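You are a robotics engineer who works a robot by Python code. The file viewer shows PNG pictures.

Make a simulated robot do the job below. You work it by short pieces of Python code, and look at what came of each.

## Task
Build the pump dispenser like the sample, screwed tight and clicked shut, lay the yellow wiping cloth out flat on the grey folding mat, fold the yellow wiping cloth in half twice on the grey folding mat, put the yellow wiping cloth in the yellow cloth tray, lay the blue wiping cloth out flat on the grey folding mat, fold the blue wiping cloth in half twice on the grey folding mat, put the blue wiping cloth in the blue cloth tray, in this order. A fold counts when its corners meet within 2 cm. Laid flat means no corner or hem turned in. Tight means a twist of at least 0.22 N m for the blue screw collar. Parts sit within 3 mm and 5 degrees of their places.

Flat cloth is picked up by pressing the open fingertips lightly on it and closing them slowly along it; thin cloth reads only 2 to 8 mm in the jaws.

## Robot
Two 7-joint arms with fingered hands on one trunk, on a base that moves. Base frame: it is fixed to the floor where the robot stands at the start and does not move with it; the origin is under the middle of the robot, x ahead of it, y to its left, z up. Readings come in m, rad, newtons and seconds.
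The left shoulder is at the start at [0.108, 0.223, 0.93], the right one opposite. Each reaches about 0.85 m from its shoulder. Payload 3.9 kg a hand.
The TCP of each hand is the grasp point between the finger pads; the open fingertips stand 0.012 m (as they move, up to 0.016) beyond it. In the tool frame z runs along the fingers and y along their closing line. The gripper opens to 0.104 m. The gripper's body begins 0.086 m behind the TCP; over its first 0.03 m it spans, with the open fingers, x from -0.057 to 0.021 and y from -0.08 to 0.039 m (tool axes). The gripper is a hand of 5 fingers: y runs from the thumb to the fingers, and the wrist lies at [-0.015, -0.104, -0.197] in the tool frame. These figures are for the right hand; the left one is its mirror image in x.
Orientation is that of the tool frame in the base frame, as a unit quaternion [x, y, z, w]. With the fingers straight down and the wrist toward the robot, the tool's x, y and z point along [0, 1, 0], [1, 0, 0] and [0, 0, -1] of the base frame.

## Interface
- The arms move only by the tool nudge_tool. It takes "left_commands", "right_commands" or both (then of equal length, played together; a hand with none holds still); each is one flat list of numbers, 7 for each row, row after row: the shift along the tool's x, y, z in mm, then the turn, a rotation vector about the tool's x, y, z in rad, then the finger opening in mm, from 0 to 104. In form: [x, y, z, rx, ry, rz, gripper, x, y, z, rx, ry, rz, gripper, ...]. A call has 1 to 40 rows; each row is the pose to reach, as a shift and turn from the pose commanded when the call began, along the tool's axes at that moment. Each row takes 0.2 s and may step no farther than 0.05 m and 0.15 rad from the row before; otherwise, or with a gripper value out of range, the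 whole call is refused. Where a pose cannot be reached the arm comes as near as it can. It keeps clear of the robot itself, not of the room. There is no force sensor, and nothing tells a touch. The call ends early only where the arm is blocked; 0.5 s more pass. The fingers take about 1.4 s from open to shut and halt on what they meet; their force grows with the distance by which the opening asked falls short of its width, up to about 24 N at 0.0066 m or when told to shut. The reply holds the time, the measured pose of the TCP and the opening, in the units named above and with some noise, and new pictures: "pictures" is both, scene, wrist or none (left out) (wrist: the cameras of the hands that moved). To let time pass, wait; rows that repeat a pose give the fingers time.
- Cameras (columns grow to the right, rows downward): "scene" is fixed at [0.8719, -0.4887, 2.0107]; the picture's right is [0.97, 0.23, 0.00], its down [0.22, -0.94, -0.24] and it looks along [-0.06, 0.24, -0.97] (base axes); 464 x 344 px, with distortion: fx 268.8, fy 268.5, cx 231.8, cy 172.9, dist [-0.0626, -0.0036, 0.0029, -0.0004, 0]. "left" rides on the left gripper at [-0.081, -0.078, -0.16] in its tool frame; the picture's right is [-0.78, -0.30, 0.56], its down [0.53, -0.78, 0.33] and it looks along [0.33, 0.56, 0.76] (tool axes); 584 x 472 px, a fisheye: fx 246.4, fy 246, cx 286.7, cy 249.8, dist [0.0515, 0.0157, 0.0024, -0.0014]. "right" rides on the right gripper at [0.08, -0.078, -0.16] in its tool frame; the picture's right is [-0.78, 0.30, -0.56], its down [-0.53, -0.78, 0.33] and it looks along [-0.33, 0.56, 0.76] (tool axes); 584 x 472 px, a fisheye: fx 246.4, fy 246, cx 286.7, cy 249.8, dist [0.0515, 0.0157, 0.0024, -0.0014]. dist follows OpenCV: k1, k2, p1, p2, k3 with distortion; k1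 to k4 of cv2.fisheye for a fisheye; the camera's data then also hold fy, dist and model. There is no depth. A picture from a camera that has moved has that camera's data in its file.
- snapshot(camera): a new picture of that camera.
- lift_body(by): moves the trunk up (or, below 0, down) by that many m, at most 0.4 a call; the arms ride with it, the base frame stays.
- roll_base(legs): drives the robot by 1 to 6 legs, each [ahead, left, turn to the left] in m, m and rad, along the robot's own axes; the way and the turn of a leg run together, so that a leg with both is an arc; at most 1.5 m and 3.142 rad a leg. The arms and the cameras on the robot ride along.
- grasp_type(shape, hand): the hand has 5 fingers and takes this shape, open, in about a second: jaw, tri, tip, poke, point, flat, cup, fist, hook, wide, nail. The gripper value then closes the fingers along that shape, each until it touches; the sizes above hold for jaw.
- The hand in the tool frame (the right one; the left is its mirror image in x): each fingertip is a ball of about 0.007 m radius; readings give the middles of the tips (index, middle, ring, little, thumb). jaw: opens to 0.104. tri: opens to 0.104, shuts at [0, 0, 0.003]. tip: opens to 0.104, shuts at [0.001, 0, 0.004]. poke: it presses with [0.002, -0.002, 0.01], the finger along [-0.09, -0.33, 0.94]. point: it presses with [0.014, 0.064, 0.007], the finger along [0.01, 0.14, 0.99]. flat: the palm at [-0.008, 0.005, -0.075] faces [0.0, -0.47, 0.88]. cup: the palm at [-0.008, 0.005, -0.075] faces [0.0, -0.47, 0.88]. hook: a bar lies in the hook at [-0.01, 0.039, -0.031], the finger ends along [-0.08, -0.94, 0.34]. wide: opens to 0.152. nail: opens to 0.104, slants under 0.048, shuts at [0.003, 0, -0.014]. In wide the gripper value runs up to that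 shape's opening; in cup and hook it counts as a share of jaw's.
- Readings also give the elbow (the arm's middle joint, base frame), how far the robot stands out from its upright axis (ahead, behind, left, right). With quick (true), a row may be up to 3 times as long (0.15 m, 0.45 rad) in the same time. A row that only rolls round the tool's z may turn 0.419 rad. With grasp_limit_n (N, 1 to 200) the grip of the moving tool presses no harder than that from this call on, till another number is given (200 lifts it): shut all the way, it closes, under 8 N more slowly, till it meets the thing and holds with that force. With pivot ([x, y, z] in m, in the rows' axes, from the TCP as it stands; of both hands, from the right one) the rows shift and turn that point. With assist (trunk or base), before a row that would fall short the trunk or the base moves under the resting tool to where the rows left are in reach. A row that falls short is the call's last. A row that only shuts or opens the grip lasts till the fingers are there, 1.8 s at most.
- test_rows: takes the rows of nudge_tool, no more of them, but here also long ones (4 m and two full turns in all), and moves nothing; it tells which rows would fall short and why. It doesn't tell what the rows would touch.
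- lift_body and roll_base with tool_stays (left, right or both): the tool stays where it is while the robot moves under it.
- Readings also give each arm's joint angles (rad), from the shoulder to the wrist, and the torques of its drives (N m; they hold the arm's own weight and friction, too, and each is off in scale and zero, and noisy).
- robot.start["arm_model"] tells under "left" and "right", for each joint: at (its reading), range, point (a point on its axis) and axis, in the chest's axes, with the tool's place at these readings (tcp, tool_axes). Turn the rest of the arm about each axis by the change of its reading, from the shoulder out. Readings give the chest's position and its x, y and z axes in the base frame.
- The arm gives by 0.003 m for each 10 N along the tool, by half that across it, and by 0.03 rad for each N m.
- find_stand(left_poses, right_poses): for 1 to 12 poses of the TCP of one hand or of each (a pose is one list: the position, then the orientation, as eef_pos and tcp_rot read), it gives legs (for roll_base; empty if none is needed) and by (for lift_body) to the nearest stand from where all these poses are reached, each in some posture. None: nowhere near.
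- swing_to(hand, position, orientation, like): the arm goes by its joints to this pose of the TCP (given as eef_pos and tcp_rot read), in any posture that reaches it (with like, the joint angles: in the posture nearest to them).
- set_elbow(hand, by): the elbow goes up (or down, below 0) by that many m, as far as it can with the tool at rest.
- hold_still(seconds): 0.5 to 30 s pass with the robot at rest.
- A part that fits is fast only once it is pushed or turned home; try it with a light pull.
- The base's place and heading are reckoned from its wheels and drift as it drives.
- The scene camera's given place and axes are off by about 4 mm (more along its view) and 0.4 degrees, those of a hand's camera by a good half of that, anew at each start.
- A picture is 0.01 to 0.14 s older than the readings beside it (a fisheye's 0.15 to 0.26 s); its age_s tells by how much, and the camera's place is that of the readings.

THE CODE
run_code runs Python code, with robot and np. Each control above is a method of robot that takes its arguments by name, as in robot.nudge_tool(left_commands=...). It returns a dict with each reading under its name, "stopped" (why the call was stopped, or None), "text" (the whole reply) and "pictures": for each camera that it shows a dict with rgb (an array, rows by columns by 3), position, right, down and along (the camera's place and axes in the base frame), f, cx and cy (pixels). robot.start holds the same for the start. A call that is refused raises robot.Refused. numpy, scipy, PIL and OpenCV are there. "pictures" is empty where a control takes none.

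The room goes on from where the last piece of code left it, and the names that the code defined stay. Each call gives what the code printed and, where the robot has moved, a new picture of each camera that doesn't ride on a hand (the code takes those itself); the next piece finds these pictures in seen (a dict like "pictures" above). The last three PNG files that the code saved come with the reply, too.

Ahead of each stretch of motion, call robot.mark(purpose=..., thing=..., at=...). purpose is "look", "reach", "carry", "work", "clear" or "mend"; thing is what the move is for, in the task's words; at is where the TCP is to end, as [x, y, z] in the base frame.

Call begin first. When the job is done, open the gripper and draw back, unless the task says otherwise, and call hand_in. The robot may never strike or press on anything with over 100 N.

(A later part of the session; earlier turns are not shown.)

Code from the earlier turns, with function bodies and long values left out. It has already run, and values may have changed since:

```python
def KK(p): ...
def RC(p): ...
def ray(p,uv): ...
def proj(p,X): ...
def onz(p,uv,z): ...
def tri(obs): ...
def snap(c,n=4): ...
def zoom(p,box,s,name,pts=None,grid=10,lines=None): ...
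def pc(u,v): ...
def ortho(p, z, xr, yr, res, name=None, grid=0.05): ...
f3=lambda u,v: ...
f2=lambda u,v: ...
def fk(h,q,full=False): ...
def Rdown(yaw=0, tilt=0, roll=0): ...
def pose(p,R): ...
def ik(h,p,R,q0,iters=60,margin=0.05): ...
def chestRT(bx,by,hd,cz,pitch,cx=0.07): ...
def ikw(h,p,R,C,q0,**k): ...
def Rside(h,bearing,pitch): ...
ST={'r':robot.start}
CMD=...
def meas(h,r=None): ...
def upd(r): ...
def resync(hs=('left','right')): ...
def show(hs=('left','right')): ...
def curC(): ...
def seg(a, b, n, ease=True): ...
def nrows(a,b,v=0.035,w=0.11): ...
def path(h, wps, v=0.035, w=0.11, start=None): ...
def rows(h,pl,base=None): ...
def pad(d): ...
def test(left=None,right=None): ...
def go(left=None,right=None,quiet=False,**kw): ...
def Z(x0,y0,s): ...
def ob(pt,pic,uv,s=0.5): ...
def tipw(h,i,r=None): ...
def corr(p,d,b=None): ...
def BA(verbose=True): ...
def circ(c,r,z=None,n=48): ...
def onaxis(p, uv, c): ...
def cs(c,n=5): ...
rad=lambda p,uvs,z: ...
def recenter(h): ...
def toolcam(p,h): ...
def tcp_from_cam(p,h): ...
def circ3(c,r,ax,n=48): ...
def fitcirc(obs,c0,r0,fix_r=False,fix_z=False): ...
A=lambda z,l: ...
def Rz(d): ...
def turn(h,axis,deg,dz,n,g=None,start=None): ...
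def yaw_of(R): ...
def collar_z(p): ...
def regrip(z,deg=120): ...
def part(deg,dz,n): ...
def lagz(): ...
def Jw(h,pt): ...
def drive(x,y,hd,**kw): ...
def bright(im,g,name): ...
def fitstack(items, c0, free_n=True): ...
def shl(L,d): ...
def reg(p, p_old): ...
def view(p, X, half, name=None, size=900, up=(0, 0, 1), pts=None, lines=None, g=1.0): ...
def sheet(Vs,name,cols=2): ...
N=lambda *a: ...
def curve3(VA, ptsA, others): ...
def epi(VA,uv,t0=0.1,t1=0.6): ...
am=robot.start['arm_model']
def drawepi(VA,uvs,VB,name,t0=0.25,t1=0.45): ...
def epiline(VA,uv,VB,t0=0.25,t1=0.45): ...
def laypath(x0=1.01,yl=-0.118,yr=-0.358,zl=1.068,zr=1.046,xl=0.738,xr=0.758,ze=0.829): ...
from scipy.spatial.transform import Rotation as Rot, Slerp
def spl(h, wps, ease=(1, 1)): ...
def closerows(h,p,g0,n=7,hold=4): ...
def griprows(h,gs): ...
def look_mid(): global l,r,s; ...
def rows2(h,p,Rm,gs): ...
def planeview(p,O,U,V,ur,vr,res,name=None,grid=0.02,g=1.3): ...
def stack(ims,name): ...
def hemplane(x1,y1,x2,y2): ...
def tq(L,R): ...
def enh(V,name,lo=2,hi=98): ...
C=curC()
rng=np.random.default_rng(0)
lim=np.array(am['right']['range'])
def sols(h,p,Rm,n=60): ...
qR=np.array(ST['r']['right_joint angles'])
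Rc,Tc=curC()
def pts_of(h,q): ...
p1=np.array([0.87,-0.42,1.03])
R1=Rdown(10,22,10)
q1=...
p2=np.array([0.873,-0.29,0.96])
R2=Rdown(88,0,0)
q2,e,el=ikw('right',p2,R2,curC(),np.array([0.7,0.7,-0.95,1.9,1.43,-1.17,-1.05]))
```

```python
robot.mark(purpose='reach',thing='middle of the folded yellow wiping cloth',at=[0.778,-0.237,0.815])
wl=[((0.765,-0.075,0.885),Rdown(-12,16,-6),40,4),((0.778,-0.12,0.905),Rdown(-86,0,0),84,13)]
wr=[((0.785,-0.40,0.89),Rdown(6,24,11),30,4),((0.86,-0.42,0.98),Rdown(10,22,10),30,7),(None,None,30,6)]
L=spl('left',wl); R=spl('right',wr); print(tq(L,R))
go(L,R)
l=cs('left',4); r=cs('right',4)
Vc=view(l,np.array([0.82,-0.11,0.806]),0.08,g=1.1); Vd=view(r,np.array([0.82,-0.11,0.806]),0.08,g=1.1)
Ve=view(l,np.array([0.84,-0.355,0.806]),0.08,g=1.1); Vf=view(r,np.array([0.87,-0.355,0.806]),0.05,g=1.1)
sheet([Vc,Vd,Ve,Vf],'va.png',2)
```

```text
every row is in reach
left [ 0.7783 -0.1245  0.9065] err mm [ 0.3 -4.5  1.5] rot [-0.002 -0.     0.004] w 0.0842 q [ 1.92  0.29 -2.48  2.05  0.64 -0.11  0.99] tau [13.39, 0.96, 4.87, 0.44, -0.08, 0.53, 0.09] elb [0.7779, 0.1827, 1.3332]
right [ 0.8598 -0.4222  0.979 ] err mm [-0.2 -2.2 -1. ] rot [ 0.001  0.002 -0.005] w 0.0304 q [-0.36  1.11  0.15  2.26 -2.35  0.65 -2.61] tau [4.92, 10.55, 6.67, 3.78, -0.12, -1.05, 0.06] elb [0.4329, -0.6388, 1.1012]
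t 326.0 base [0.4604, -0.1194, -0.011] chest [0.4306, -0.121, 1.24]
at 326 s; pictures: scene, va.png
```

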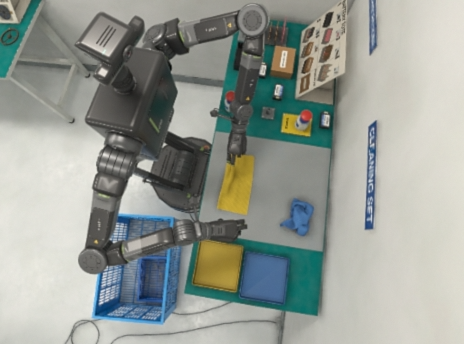

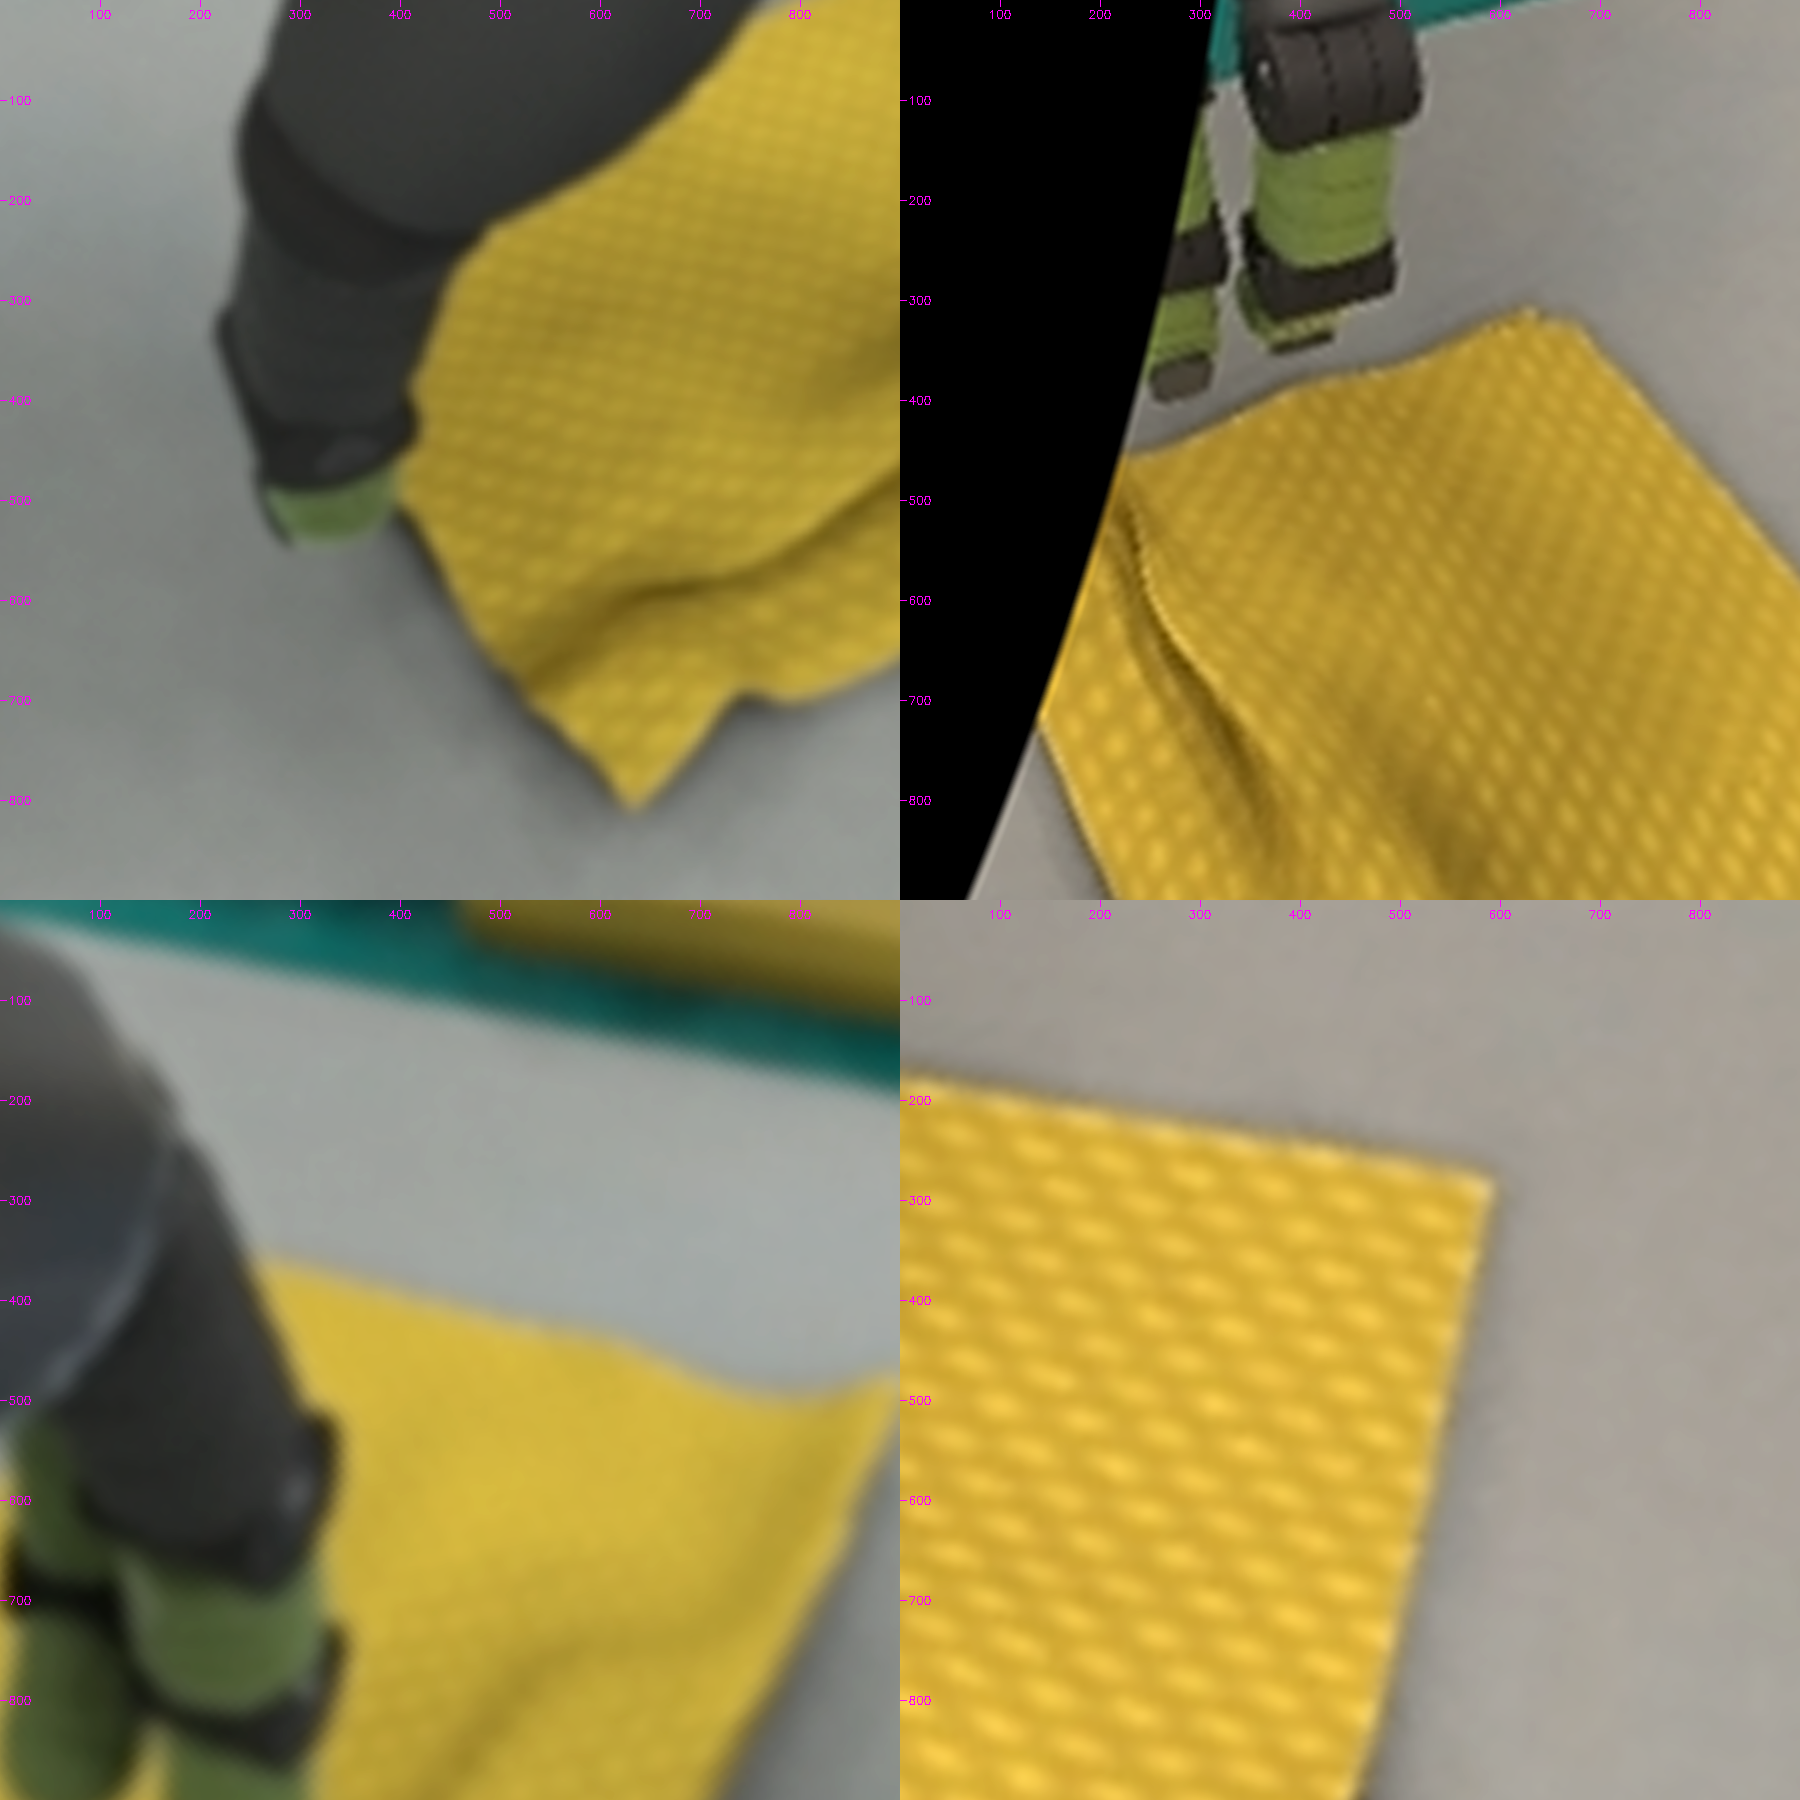

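```python
r80=r
robot.mark(purpose='reach',thing='middle of the folded yellow wiping cloth',at=[0.873,-0.232,0.815])
p2=np.array([0.873,-0.29,0.96]); R2=Rdown(90,0,0)
try:
    res=robot.swing_to(hand='right',position=[float(v) for v in p2],orientation=[float(v) for v in Rot.from_matrix(R2).as_quat()],like=[0.84,0.82,-0.83,1.77,1.6,-1.35,-0.82])
    upd(res); print(res['stopped']); CMD['right']=[p2,R2,30.0]; show()
except robot.Refused as e: print('refused',e)
```

```text
None
left [ 0.7788 -0.1245  0.906 ] err mm [ 0.8 -4.5  1. ] rot [-0.002  0.002  0.004] w 0.0842 q [ 1.91  0.29 -2.48  2.05  0.64 -0.11  0.99] tau [13.81, 0.57, 5.02, 0.6, -0.06, 0.52, 0.09] elb [0.7772, 0.1834, 1.3346]
right [ 0.8743 -0.2902  0.959 ] err mm [ 1.3 -0.2 -1. ] rot [ 0.002 -0.002 -0.002] w 0.0304 q [ 0.83  0.81 -0.81  1.77  1.59 -1.39 -0.85] tau [12.82, 4.36, 6.95, 3.05, 0.52, 0.6, 0.12] elb [0.6516, -0.5716, 1.0917]
t 332.1 base [0.4604, -0.1194, -0.011] chest [0.4317, -0.1206, 1.2452]
at 332 s; pictures: scene
```

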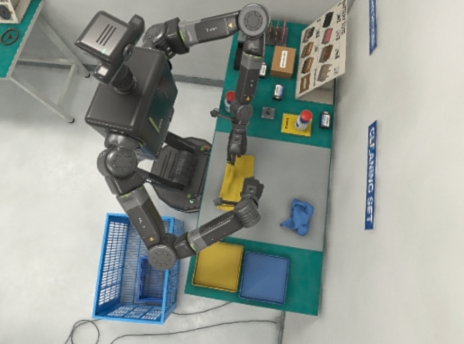

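```python
l=cs('left',4); r=cs('right',4)
ortho(r,0.807,(0.72,0.93),(-0.40,-0.07),0.0003,'va.png',grid=0.02)
ortho(l,0.807,(0.72,0.93),(-0.40,-0.07),0.0003,'vb.png',grid=0.02)
ortho(r80,0.807,(0.72,0.93),(-0.40,-0.07),0.0003,'vs.png',grid=0.02)
```

```text
at 332 s; pictures: va.png, vb.png, vs.png
```

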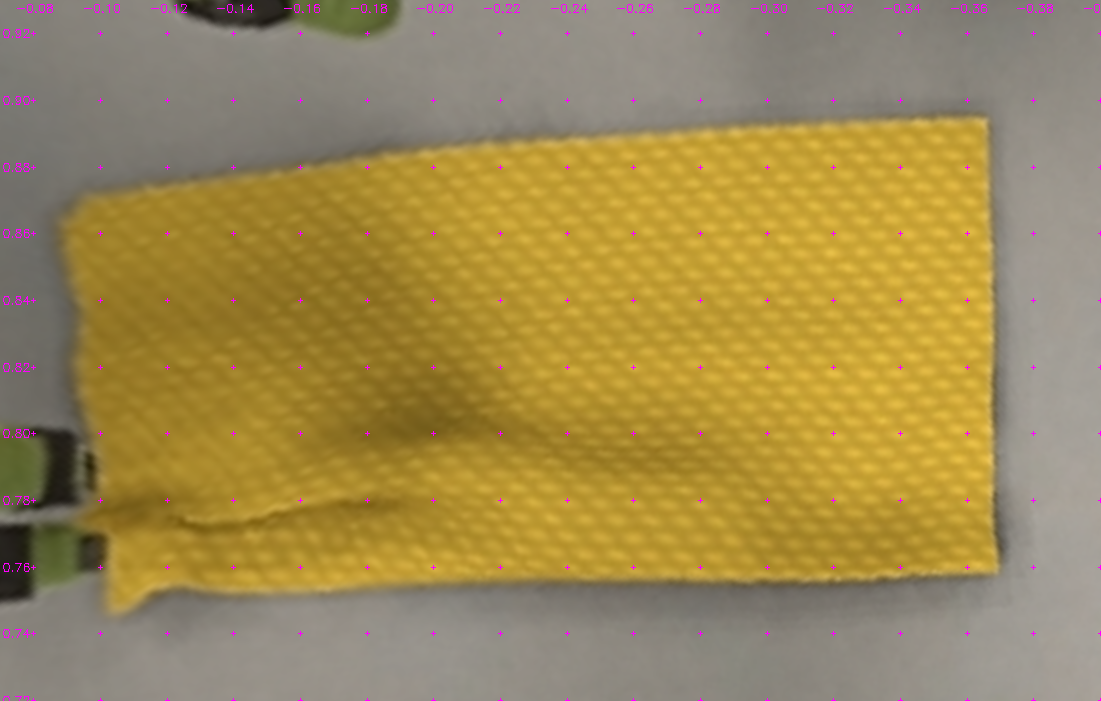

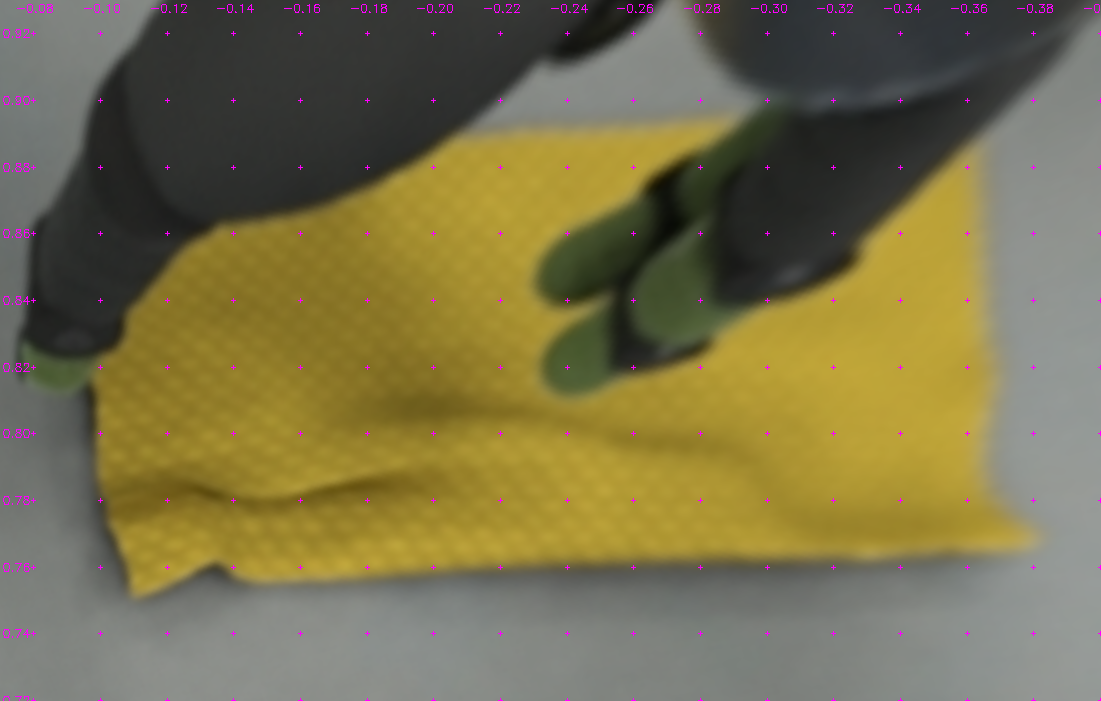

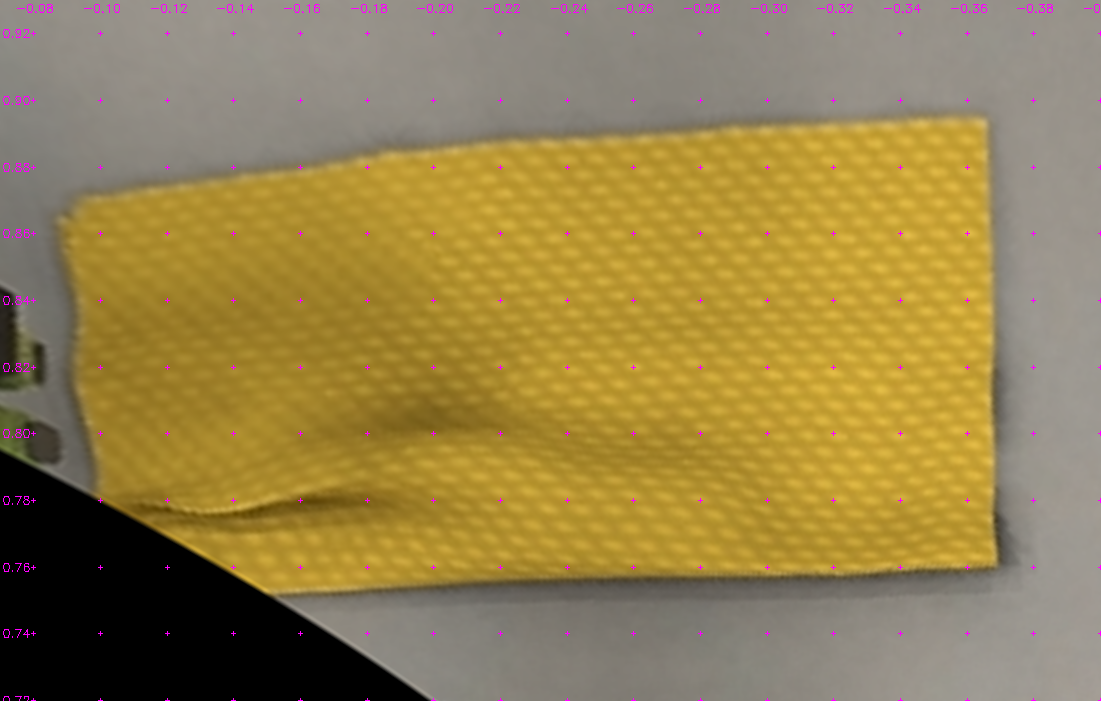

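```python
RL=Rdown(-88,-0.4,0); RR=Rdown(92,-0.4,0)
pl=np.array([0.774,-0.230,0.8105]); pr=np.array([0.868,-0.230,0.8128])
wl=[(pl+[0,0.03,0.06],RL,72,5),(pl+[0,0,0.018],RL,72,4)]
wr=[(pr+[0.004,-0.015,0.075],RR,72,5),(pr+[0,0,0.018],RR,72,4)]
L=spl('left',wl); R=spl('right',wr); print(tq(L,R))
wl2=wl+[(pl,RL,72,3),((0.785,-0.19,0.95),RL,0,8),((0.785,-0.30,0.825),Rdown(-88,-20,0),0,12)]
wr2=wr+[(pr,RR,72,3),((0.879,-0.19,0.95),RR,0,8),((0.879,-0.30,0.825),Rdown(92,22,0),0,12)]
print(tq(spl('left',wl2),spl('right',wr2)))
```

```text
every row is in reach
left hand would fall short: row 32 (row 32: joint 2, 7 at its end (1 is at the shoulder); short by 0.012 m and 0.035 rad; another posture of the arm reaches the last pose; with assist the robot looks for a place from which the rows are in reach)
at 332 s; pictures: scene
```

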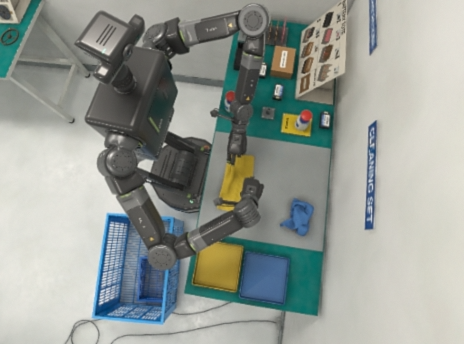

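```python
go(spl('left',wl+[(pl,RL,72,3)]),spl('right',wr+[(pr,RR,72,3)]))
def look2(z=0.807,xr=(0.72,0.93),yr=(-0.40,-0.07),n=2):
    global l,r
    for h in ('left','right'):
        print(h,[np.round(tipw(h,i),4).tolist() for i in (0,1,4)])
    l=cs('left',n); r=cs('right',n)
    ortho(r,z,xr,yr,0.0003,'va.png',grid=0.02)
    ortho(l,z,xr,yr,0.0003,'vb.png',grid=0.02)
look2()
```

```text
left [ 0.7754 -0.2356  0.8146] err mm [ 1.4 -5.6  4.1] rot [-0.011  0.002  0.003] w 0.0731 q [ 1.58 -0.02 -2.38  1.67  0.72 -0.17  0.91] tau [12.34, 0.7, 3.68, 0.43, -0.17, 0.05, -0.02] elb [0.7991, 0.0816, 1.2304]
right [ 0.8672 -0.2282  0.8134] err mm [-0.8  1.8  0.6] rot [ 0.007 -0.006  0.003] w 0.0729 q [ 0.68  0.61 -0.96  1.56  1.41 -1.16 -1.01] tau [10.75, 4.35, 5.13, 3.6, 0.32, 0.28, 0.04] elb [0.6476, -0.5186, 1.0335]
t 335.0 base [0.4604, -0.1194, -0.011] chest [0.4299, -0.1202, 1.2431]
left [[0.7681, -0.2789, 0.8108], [0.786, -0.2779, 0.8106], [0.773, -0.1923, 0.8116]]
right [[0.8577, -0.1857, 0.8086], [0.8735, -0.1856, 0.8088], [0.8709, -0.2715, 0.8105]]
at 335 s; pictures: scene, va.png, vb.png
```

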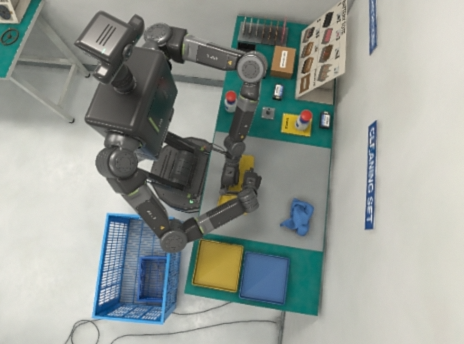

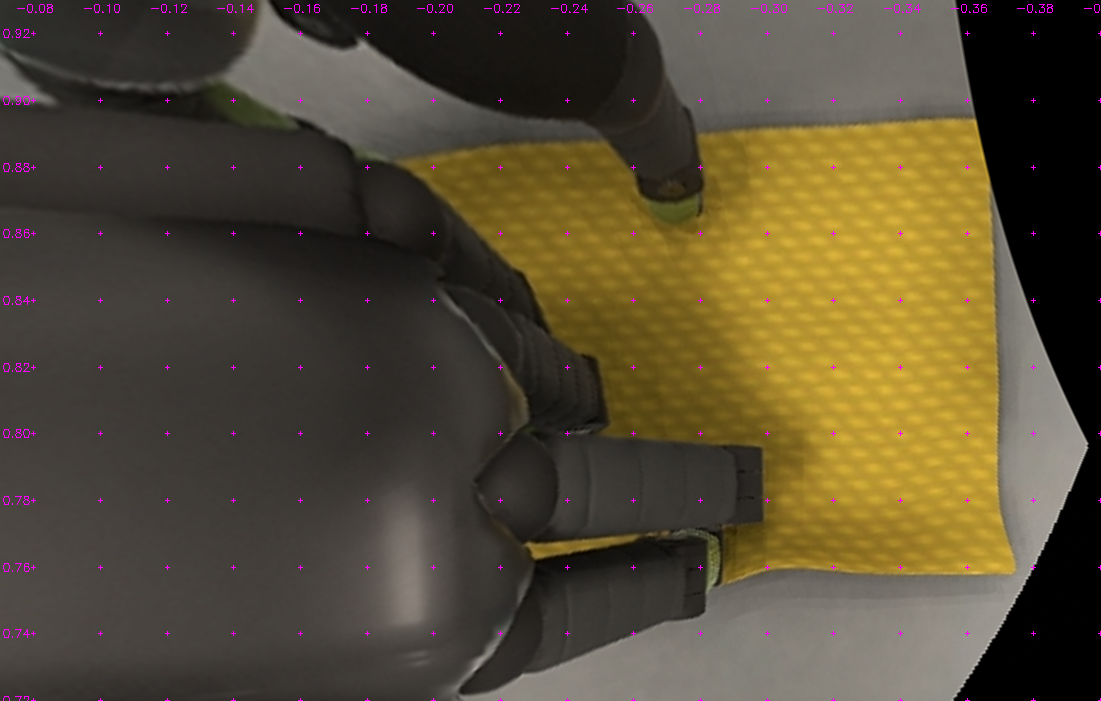

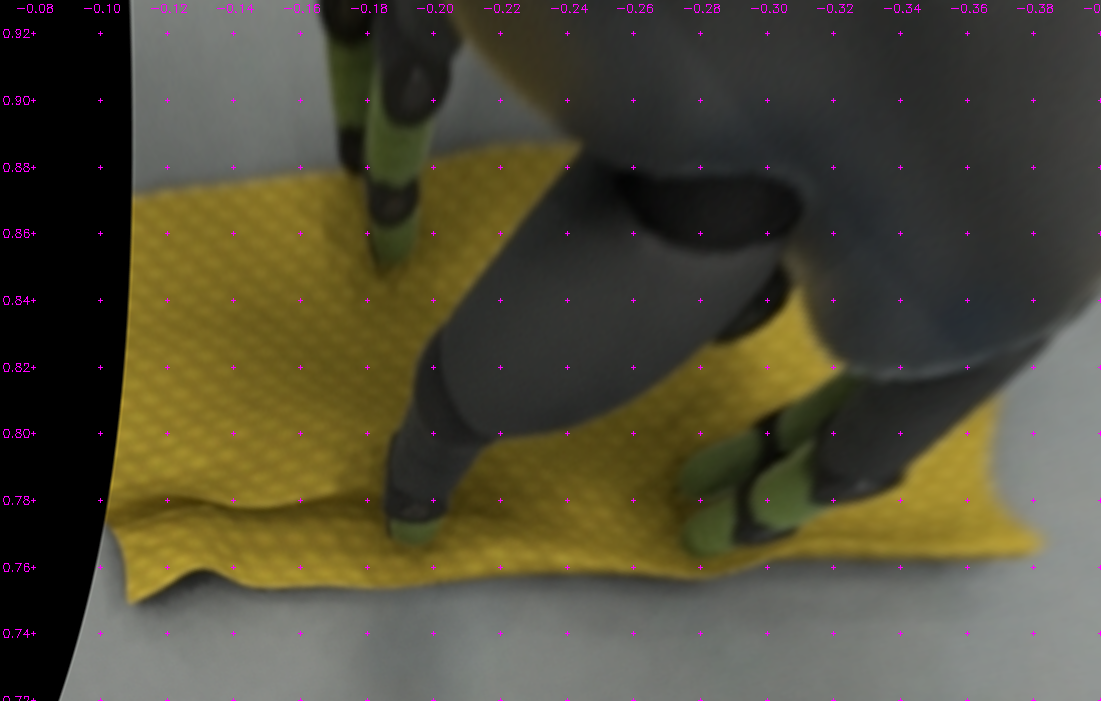

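```python
RR=Rdown(92,0.1,0)
pl=np.array([0.774,-0.229,0.810]); pr=np.array([0.868,-0.231,0.8105])
gs=[72,64,56,48,40]
go(rows2('left',pl,RL,gs),rows2('right',pr,RR,gs),grasp_limit_n=16)
look2()
Vc=view(l,np.array([0.81,-0.232,0.812]),0.08,g=1.6); Vd=view(r,np.array([0.87,-0.232,0.812]),0.08,g=1.6)
sheet([Vc,Vd],'vs.png',2)
```

```text
left [ 0.7742 -0.2364  0.8127] err mm [ 0.2 -7.4  2.7] rot [-0.009  0.002  0.005] w 0.0274 q [ 1.58 -0.02 -2.38  1.67  0.72 -0.18  0.91] tau [12.9, 0.63, 2.82, 1.1, 0.0, -0.03, 0.03] elb [0.7974, 0.0801, 1.2305]
right [ 0.8676 -0.229   0.8131] err mm [-0.4  2.   2.6] rot [ 0.008 -0.002 -0.003] w 0.0266 q [ 0.67  0.61 -0.96  1.56  1.41 -1.15 -1.02] tau [10.53, 5.38, 4.33, 2.59, -0.19, -0.28, 0.02] elb [0.6471, -0.522, 1.0329]
t 338.2 base [0.4604, -0.1194, -0.011] chest [0.4301, -0.1206, 1.243]
left [[0.7667, -0.2555, 0.8101], [0.7836, -0.2553, 0.8107], [0.7731, -0.2223, 0.8117]]
right [[0.8597, -0.2093, 0.8104], [0.8762, -0.2106, 0.8113], [0.8673, -0.2419, 0.8118]]
at 339 s; pictures: scene, va.png, vb.png, vs.png
```

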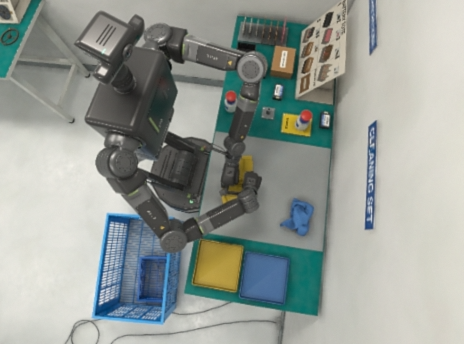

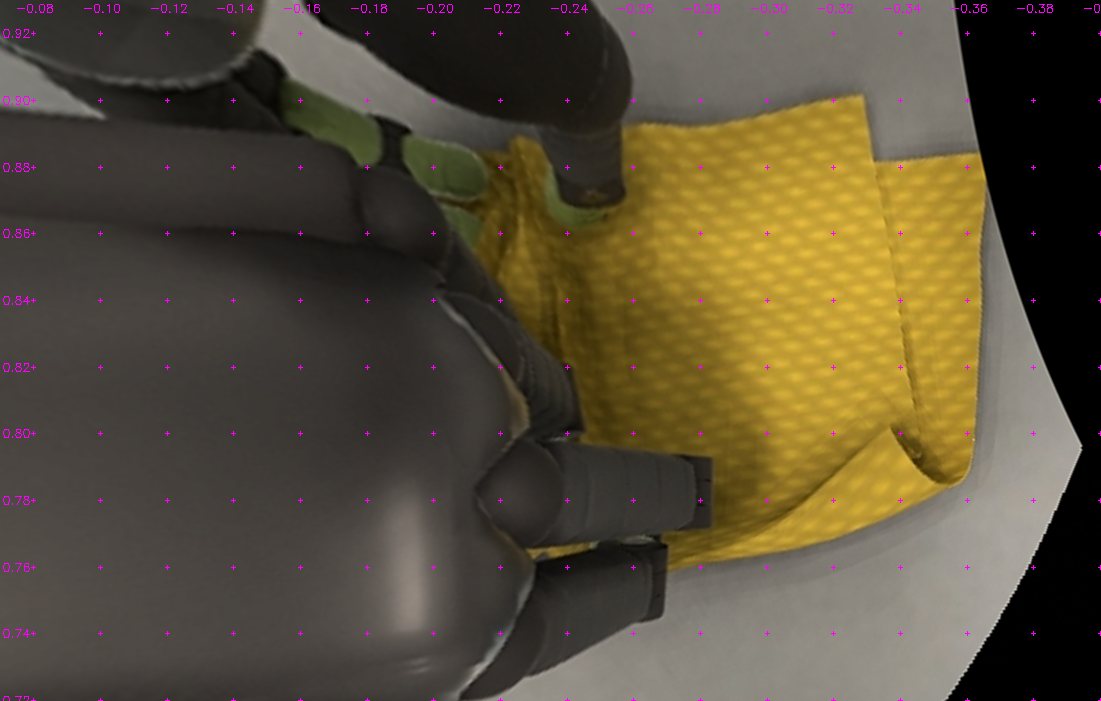

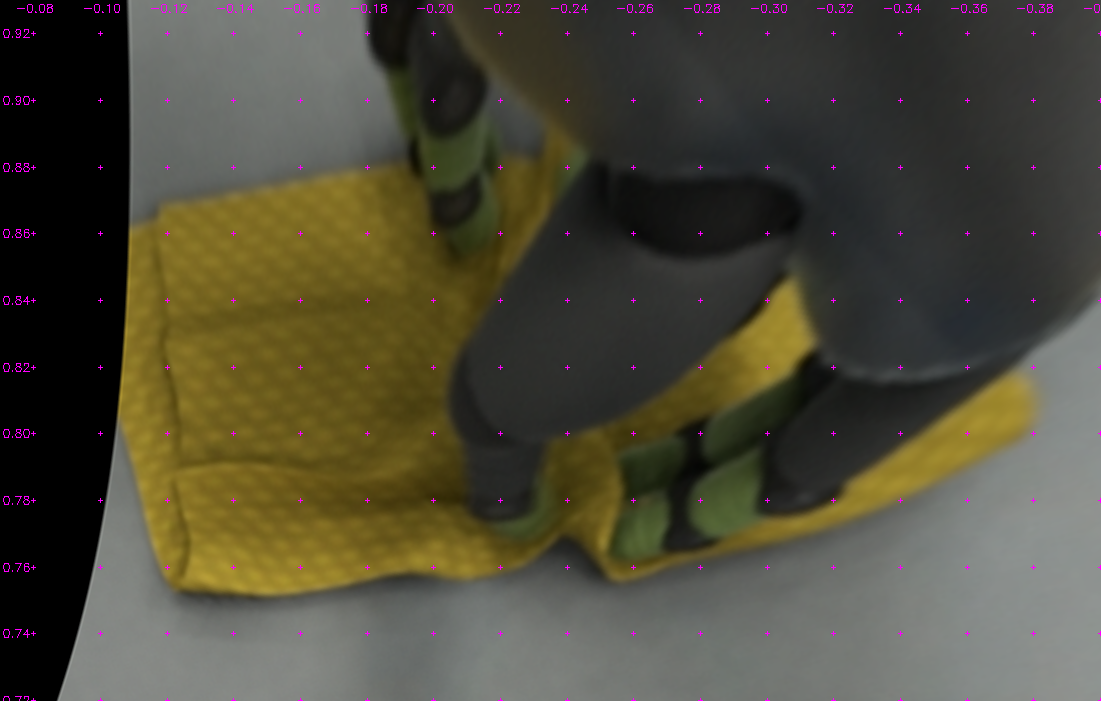

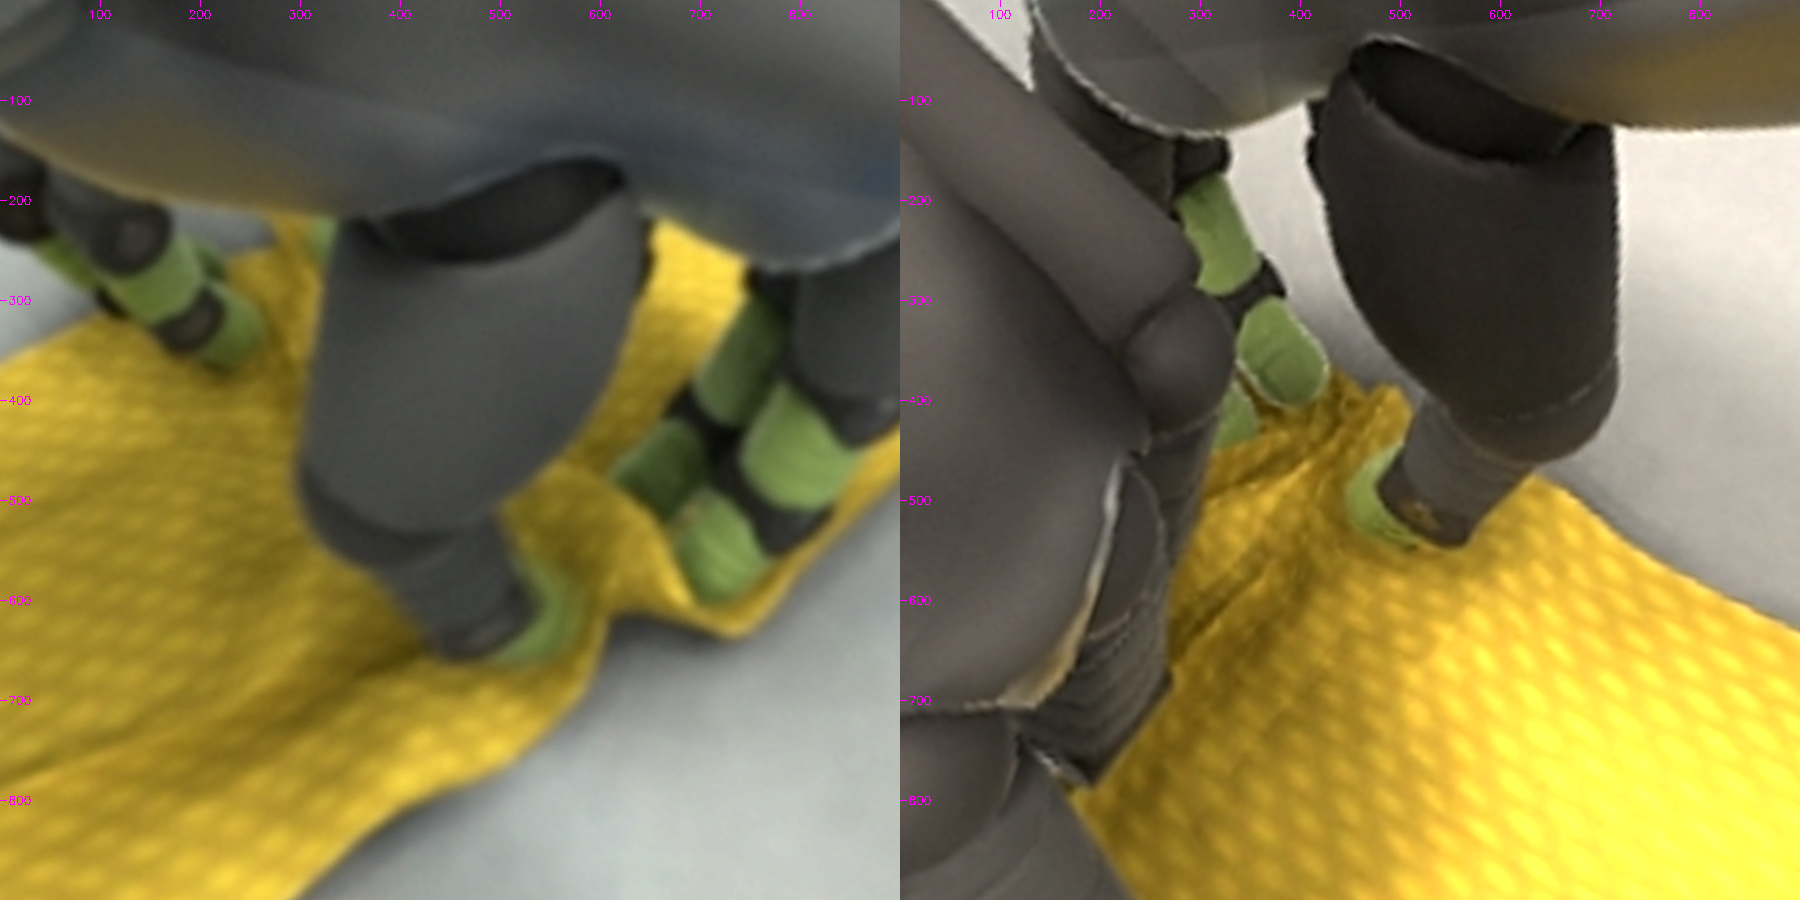

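```python
go(rows2('left',pl+[0,-0.002,0.002],RL,[20,0,0,0]),rows2('right',pr+[0,0,0.009],RR,[40,40,40,40]),grasp_limit_n=10,quiet=True)
print(ST['r']['left_fingertips'],ST['r']['left_width'])
robot.mark(purpose='work',thing='yellow wiping cloth (second fold)',at=[0.78,-0.232,0.875])
wl=[((0.778,-0.231,0.875),RL,0,7)]
wr=[((0.885,-0.232,0.85),RR,50,3),((0.905,-0.232,0.875),RR,60,4)]
L=spl('left',wl); R=spl('right',wr); print(tq(L,R))
go(L,R)
look2(xr=(0.70,0.95))
Vc=view(l,np.array([0.82,-0.232,0.83]),0.14,g=1.3); Vd=view(r,np.array([0.84,-0.232,0.83]),0.14,g=1.3)
sheet([Vc,Vd],'vs.png',2)
```

```text
[[-0.0078, 0.009, 0.003], [0.0088, 0.0103, 0.0026], [0.025, -0.0042, -0.0651], [0.037, -0.0059, -0.0693], [-0.0012, -0.006, -0.0008]] 0.0126
every row is in reach
left [ 0.7784 -0.2354  0.8767] err mm [ 0.4 -4.4  1.7] rot [-0.001  0.002  0.005] w 0.0082 q [ 1.78 -0.03 -2.37  1.78  0.93 -0.15  0.85] tau [14.66, 1.05, 5.27, -0.14, -0.09, 0.71, 0.13] elb [0.7949, 0.0763, 1.2935]
right [ 0.9061 -0.2326  0.876 ] err mm [ 1.1 -0.6  1. ] rot [ 0.     0.002 -0.003] w 0.0579 q [ 0.81  0.59 -0.92  1.52  1.47 -1.28 -0.97] tau [14.38, 3.67, 6.36, 4.2, 0.58, 0.51, 0.13] elb [0.6801, -0.5154, 1.0563]
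t 342.2 base [0.4604, -0.1194, -0.011] chest [0.4325, -0.1212, 1.2406]
left [[0.7701, -0.2437, 0.874], [0.7874, -0.2434, 0.8735], [0.7768, -0.2289, 0.876]]
right [[0.8962, -0.1961, 0.872], [0.9143, -0.1956, 0.8713], [0.9069, -0.2696, 0.8731]]
at 342 s; pictures: scene, va.png, vb.png, vs.png
```

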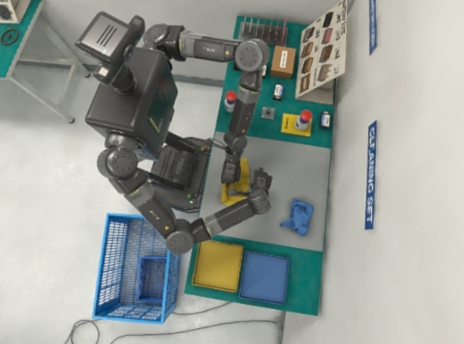

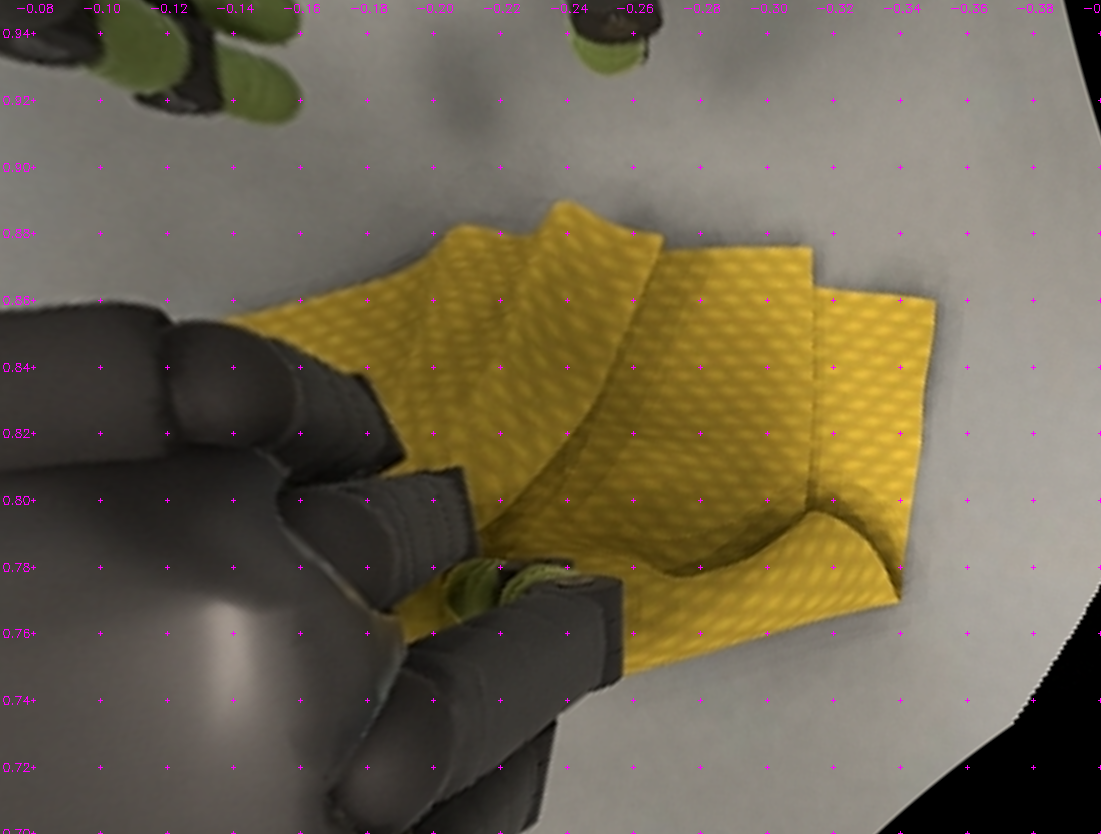

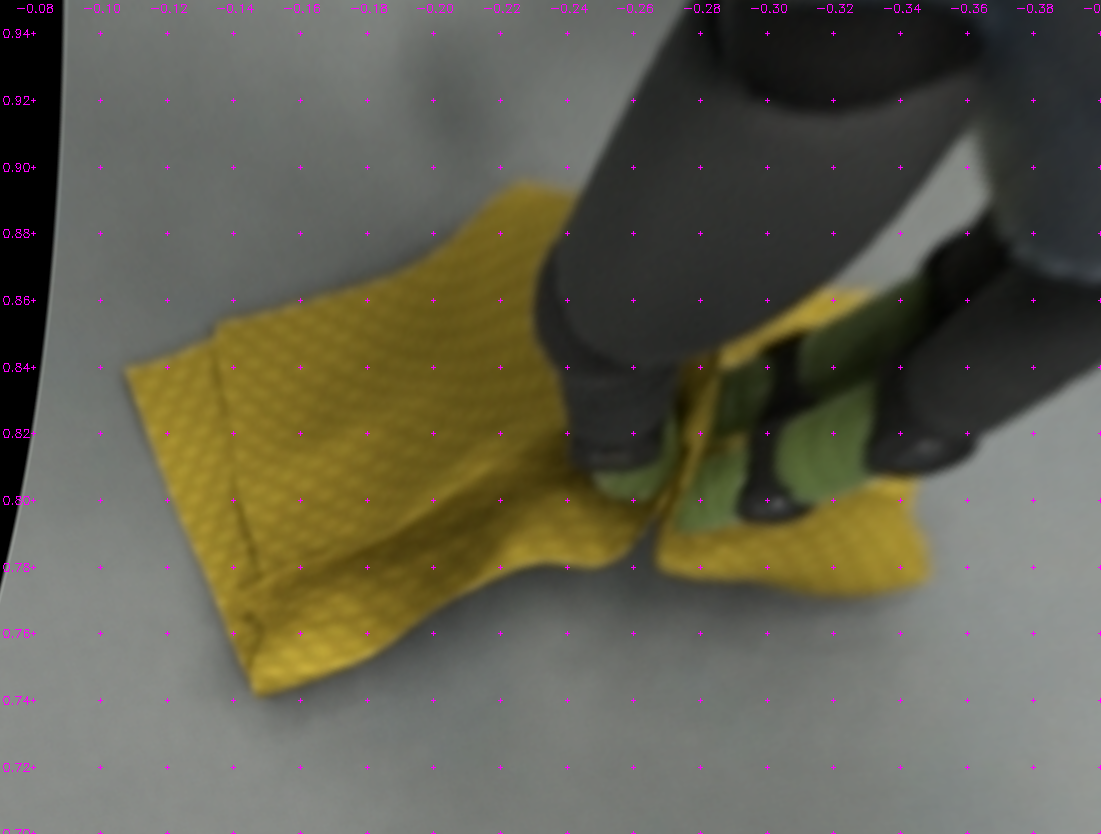

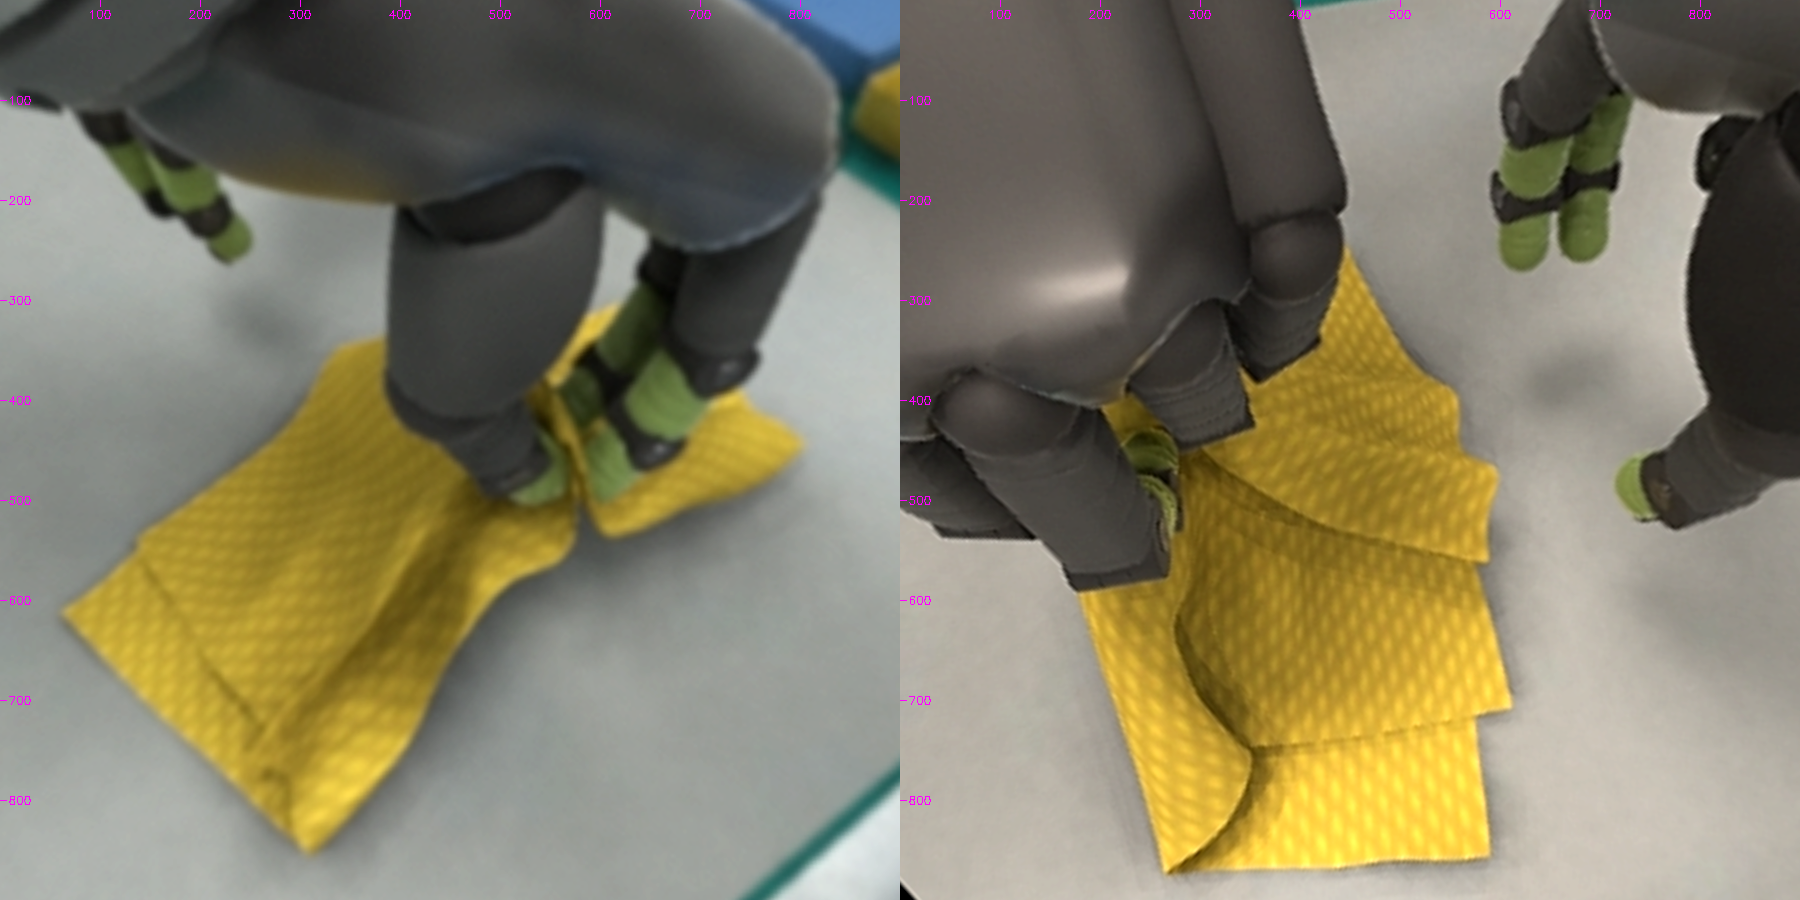

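```python
wl=[((0.80,-0.225,0.97),Rdown(-84,0,-8),0,6),((0.85,-0.20,1.07),Rdown(-50,8,-20),0,7),((0.90,-0.18,1.12),Rdown(-8,14,-30),0,8)]
wr=[((0.93,-0.31,0.93),Rdown(80,8,0),66,5),((0.90,-0.35,0.98),Rside('right',82,2),70,16)]
L=spl('left',wl); R=spl('right',wr)
def steps(P,h):
    Q=[CMD[h]]+list(P)
    return max(np.linalg.norm(np.array(a[0])-np.array(b[0])) for a,b in zip(Q,Q[1:])), max(Rot.from_matrix(a[1].T@b[1]).magnitude() for a,b in zip(Q,Q[1:]))
print(steps(L,'left'),steps(R,'right'))
print(tq(L,R))
```

```text
(np.float64(0.019807904215246978), 0.09083641720715167) (np.float64(0.025848260648716904), 0.1235764199353239)
every row is in reach
at 342 s; pictures: scene
```

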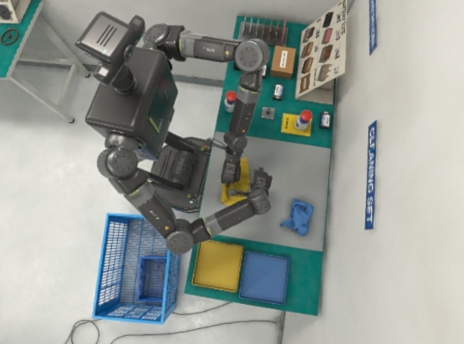

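```python
go(L,R)
l=cs('left',1); r=cs('right',1); s=cs('scene',1)
X=np.array([0.90,-0.18,1.02])
Va=view(l,X,0.13,'va.png',g=1.2); Vb=view(r,X,0.13,'vb.png',g=1.2); Vs=view(s,X,0.15,'vs.png',up=(1,0,0))
```

```text
left [ 0.8996 -0.1824  1.1215] err mm [-0.4 -2.4  1.5] rot [-0.005  0.002  0.005] w 0.0079 q [ 1.95  0.48 -1.94  2.13  0.65 -0.87  2.16] tau [13.32, 0.99, 6.77, -0.74, -0.85, 0.06, 0.09] elb [0.7534, 0.2394, 1.3496]
right [ 0.9004 -0.3488  0.9798] err mm [ 0.4  1.2 -0.2] rot [-0.    -0.001 -0.001] w 0.0677 q [-0.06  0.81 -0.18  1.7   2.45 -0.58 -0.16] tau [7.41, 10.02, 5.82, 5.17, 0.59, -0.03, 0.04] elb [0.4721, -0.5777, 1.0177]
t 347.5 base [0.4604, -0.1194, -0.011] chest [0.43, -0.1209, 1.2436]
at 348 s; pictures: scene, va.png, vb.png, vs.png
```

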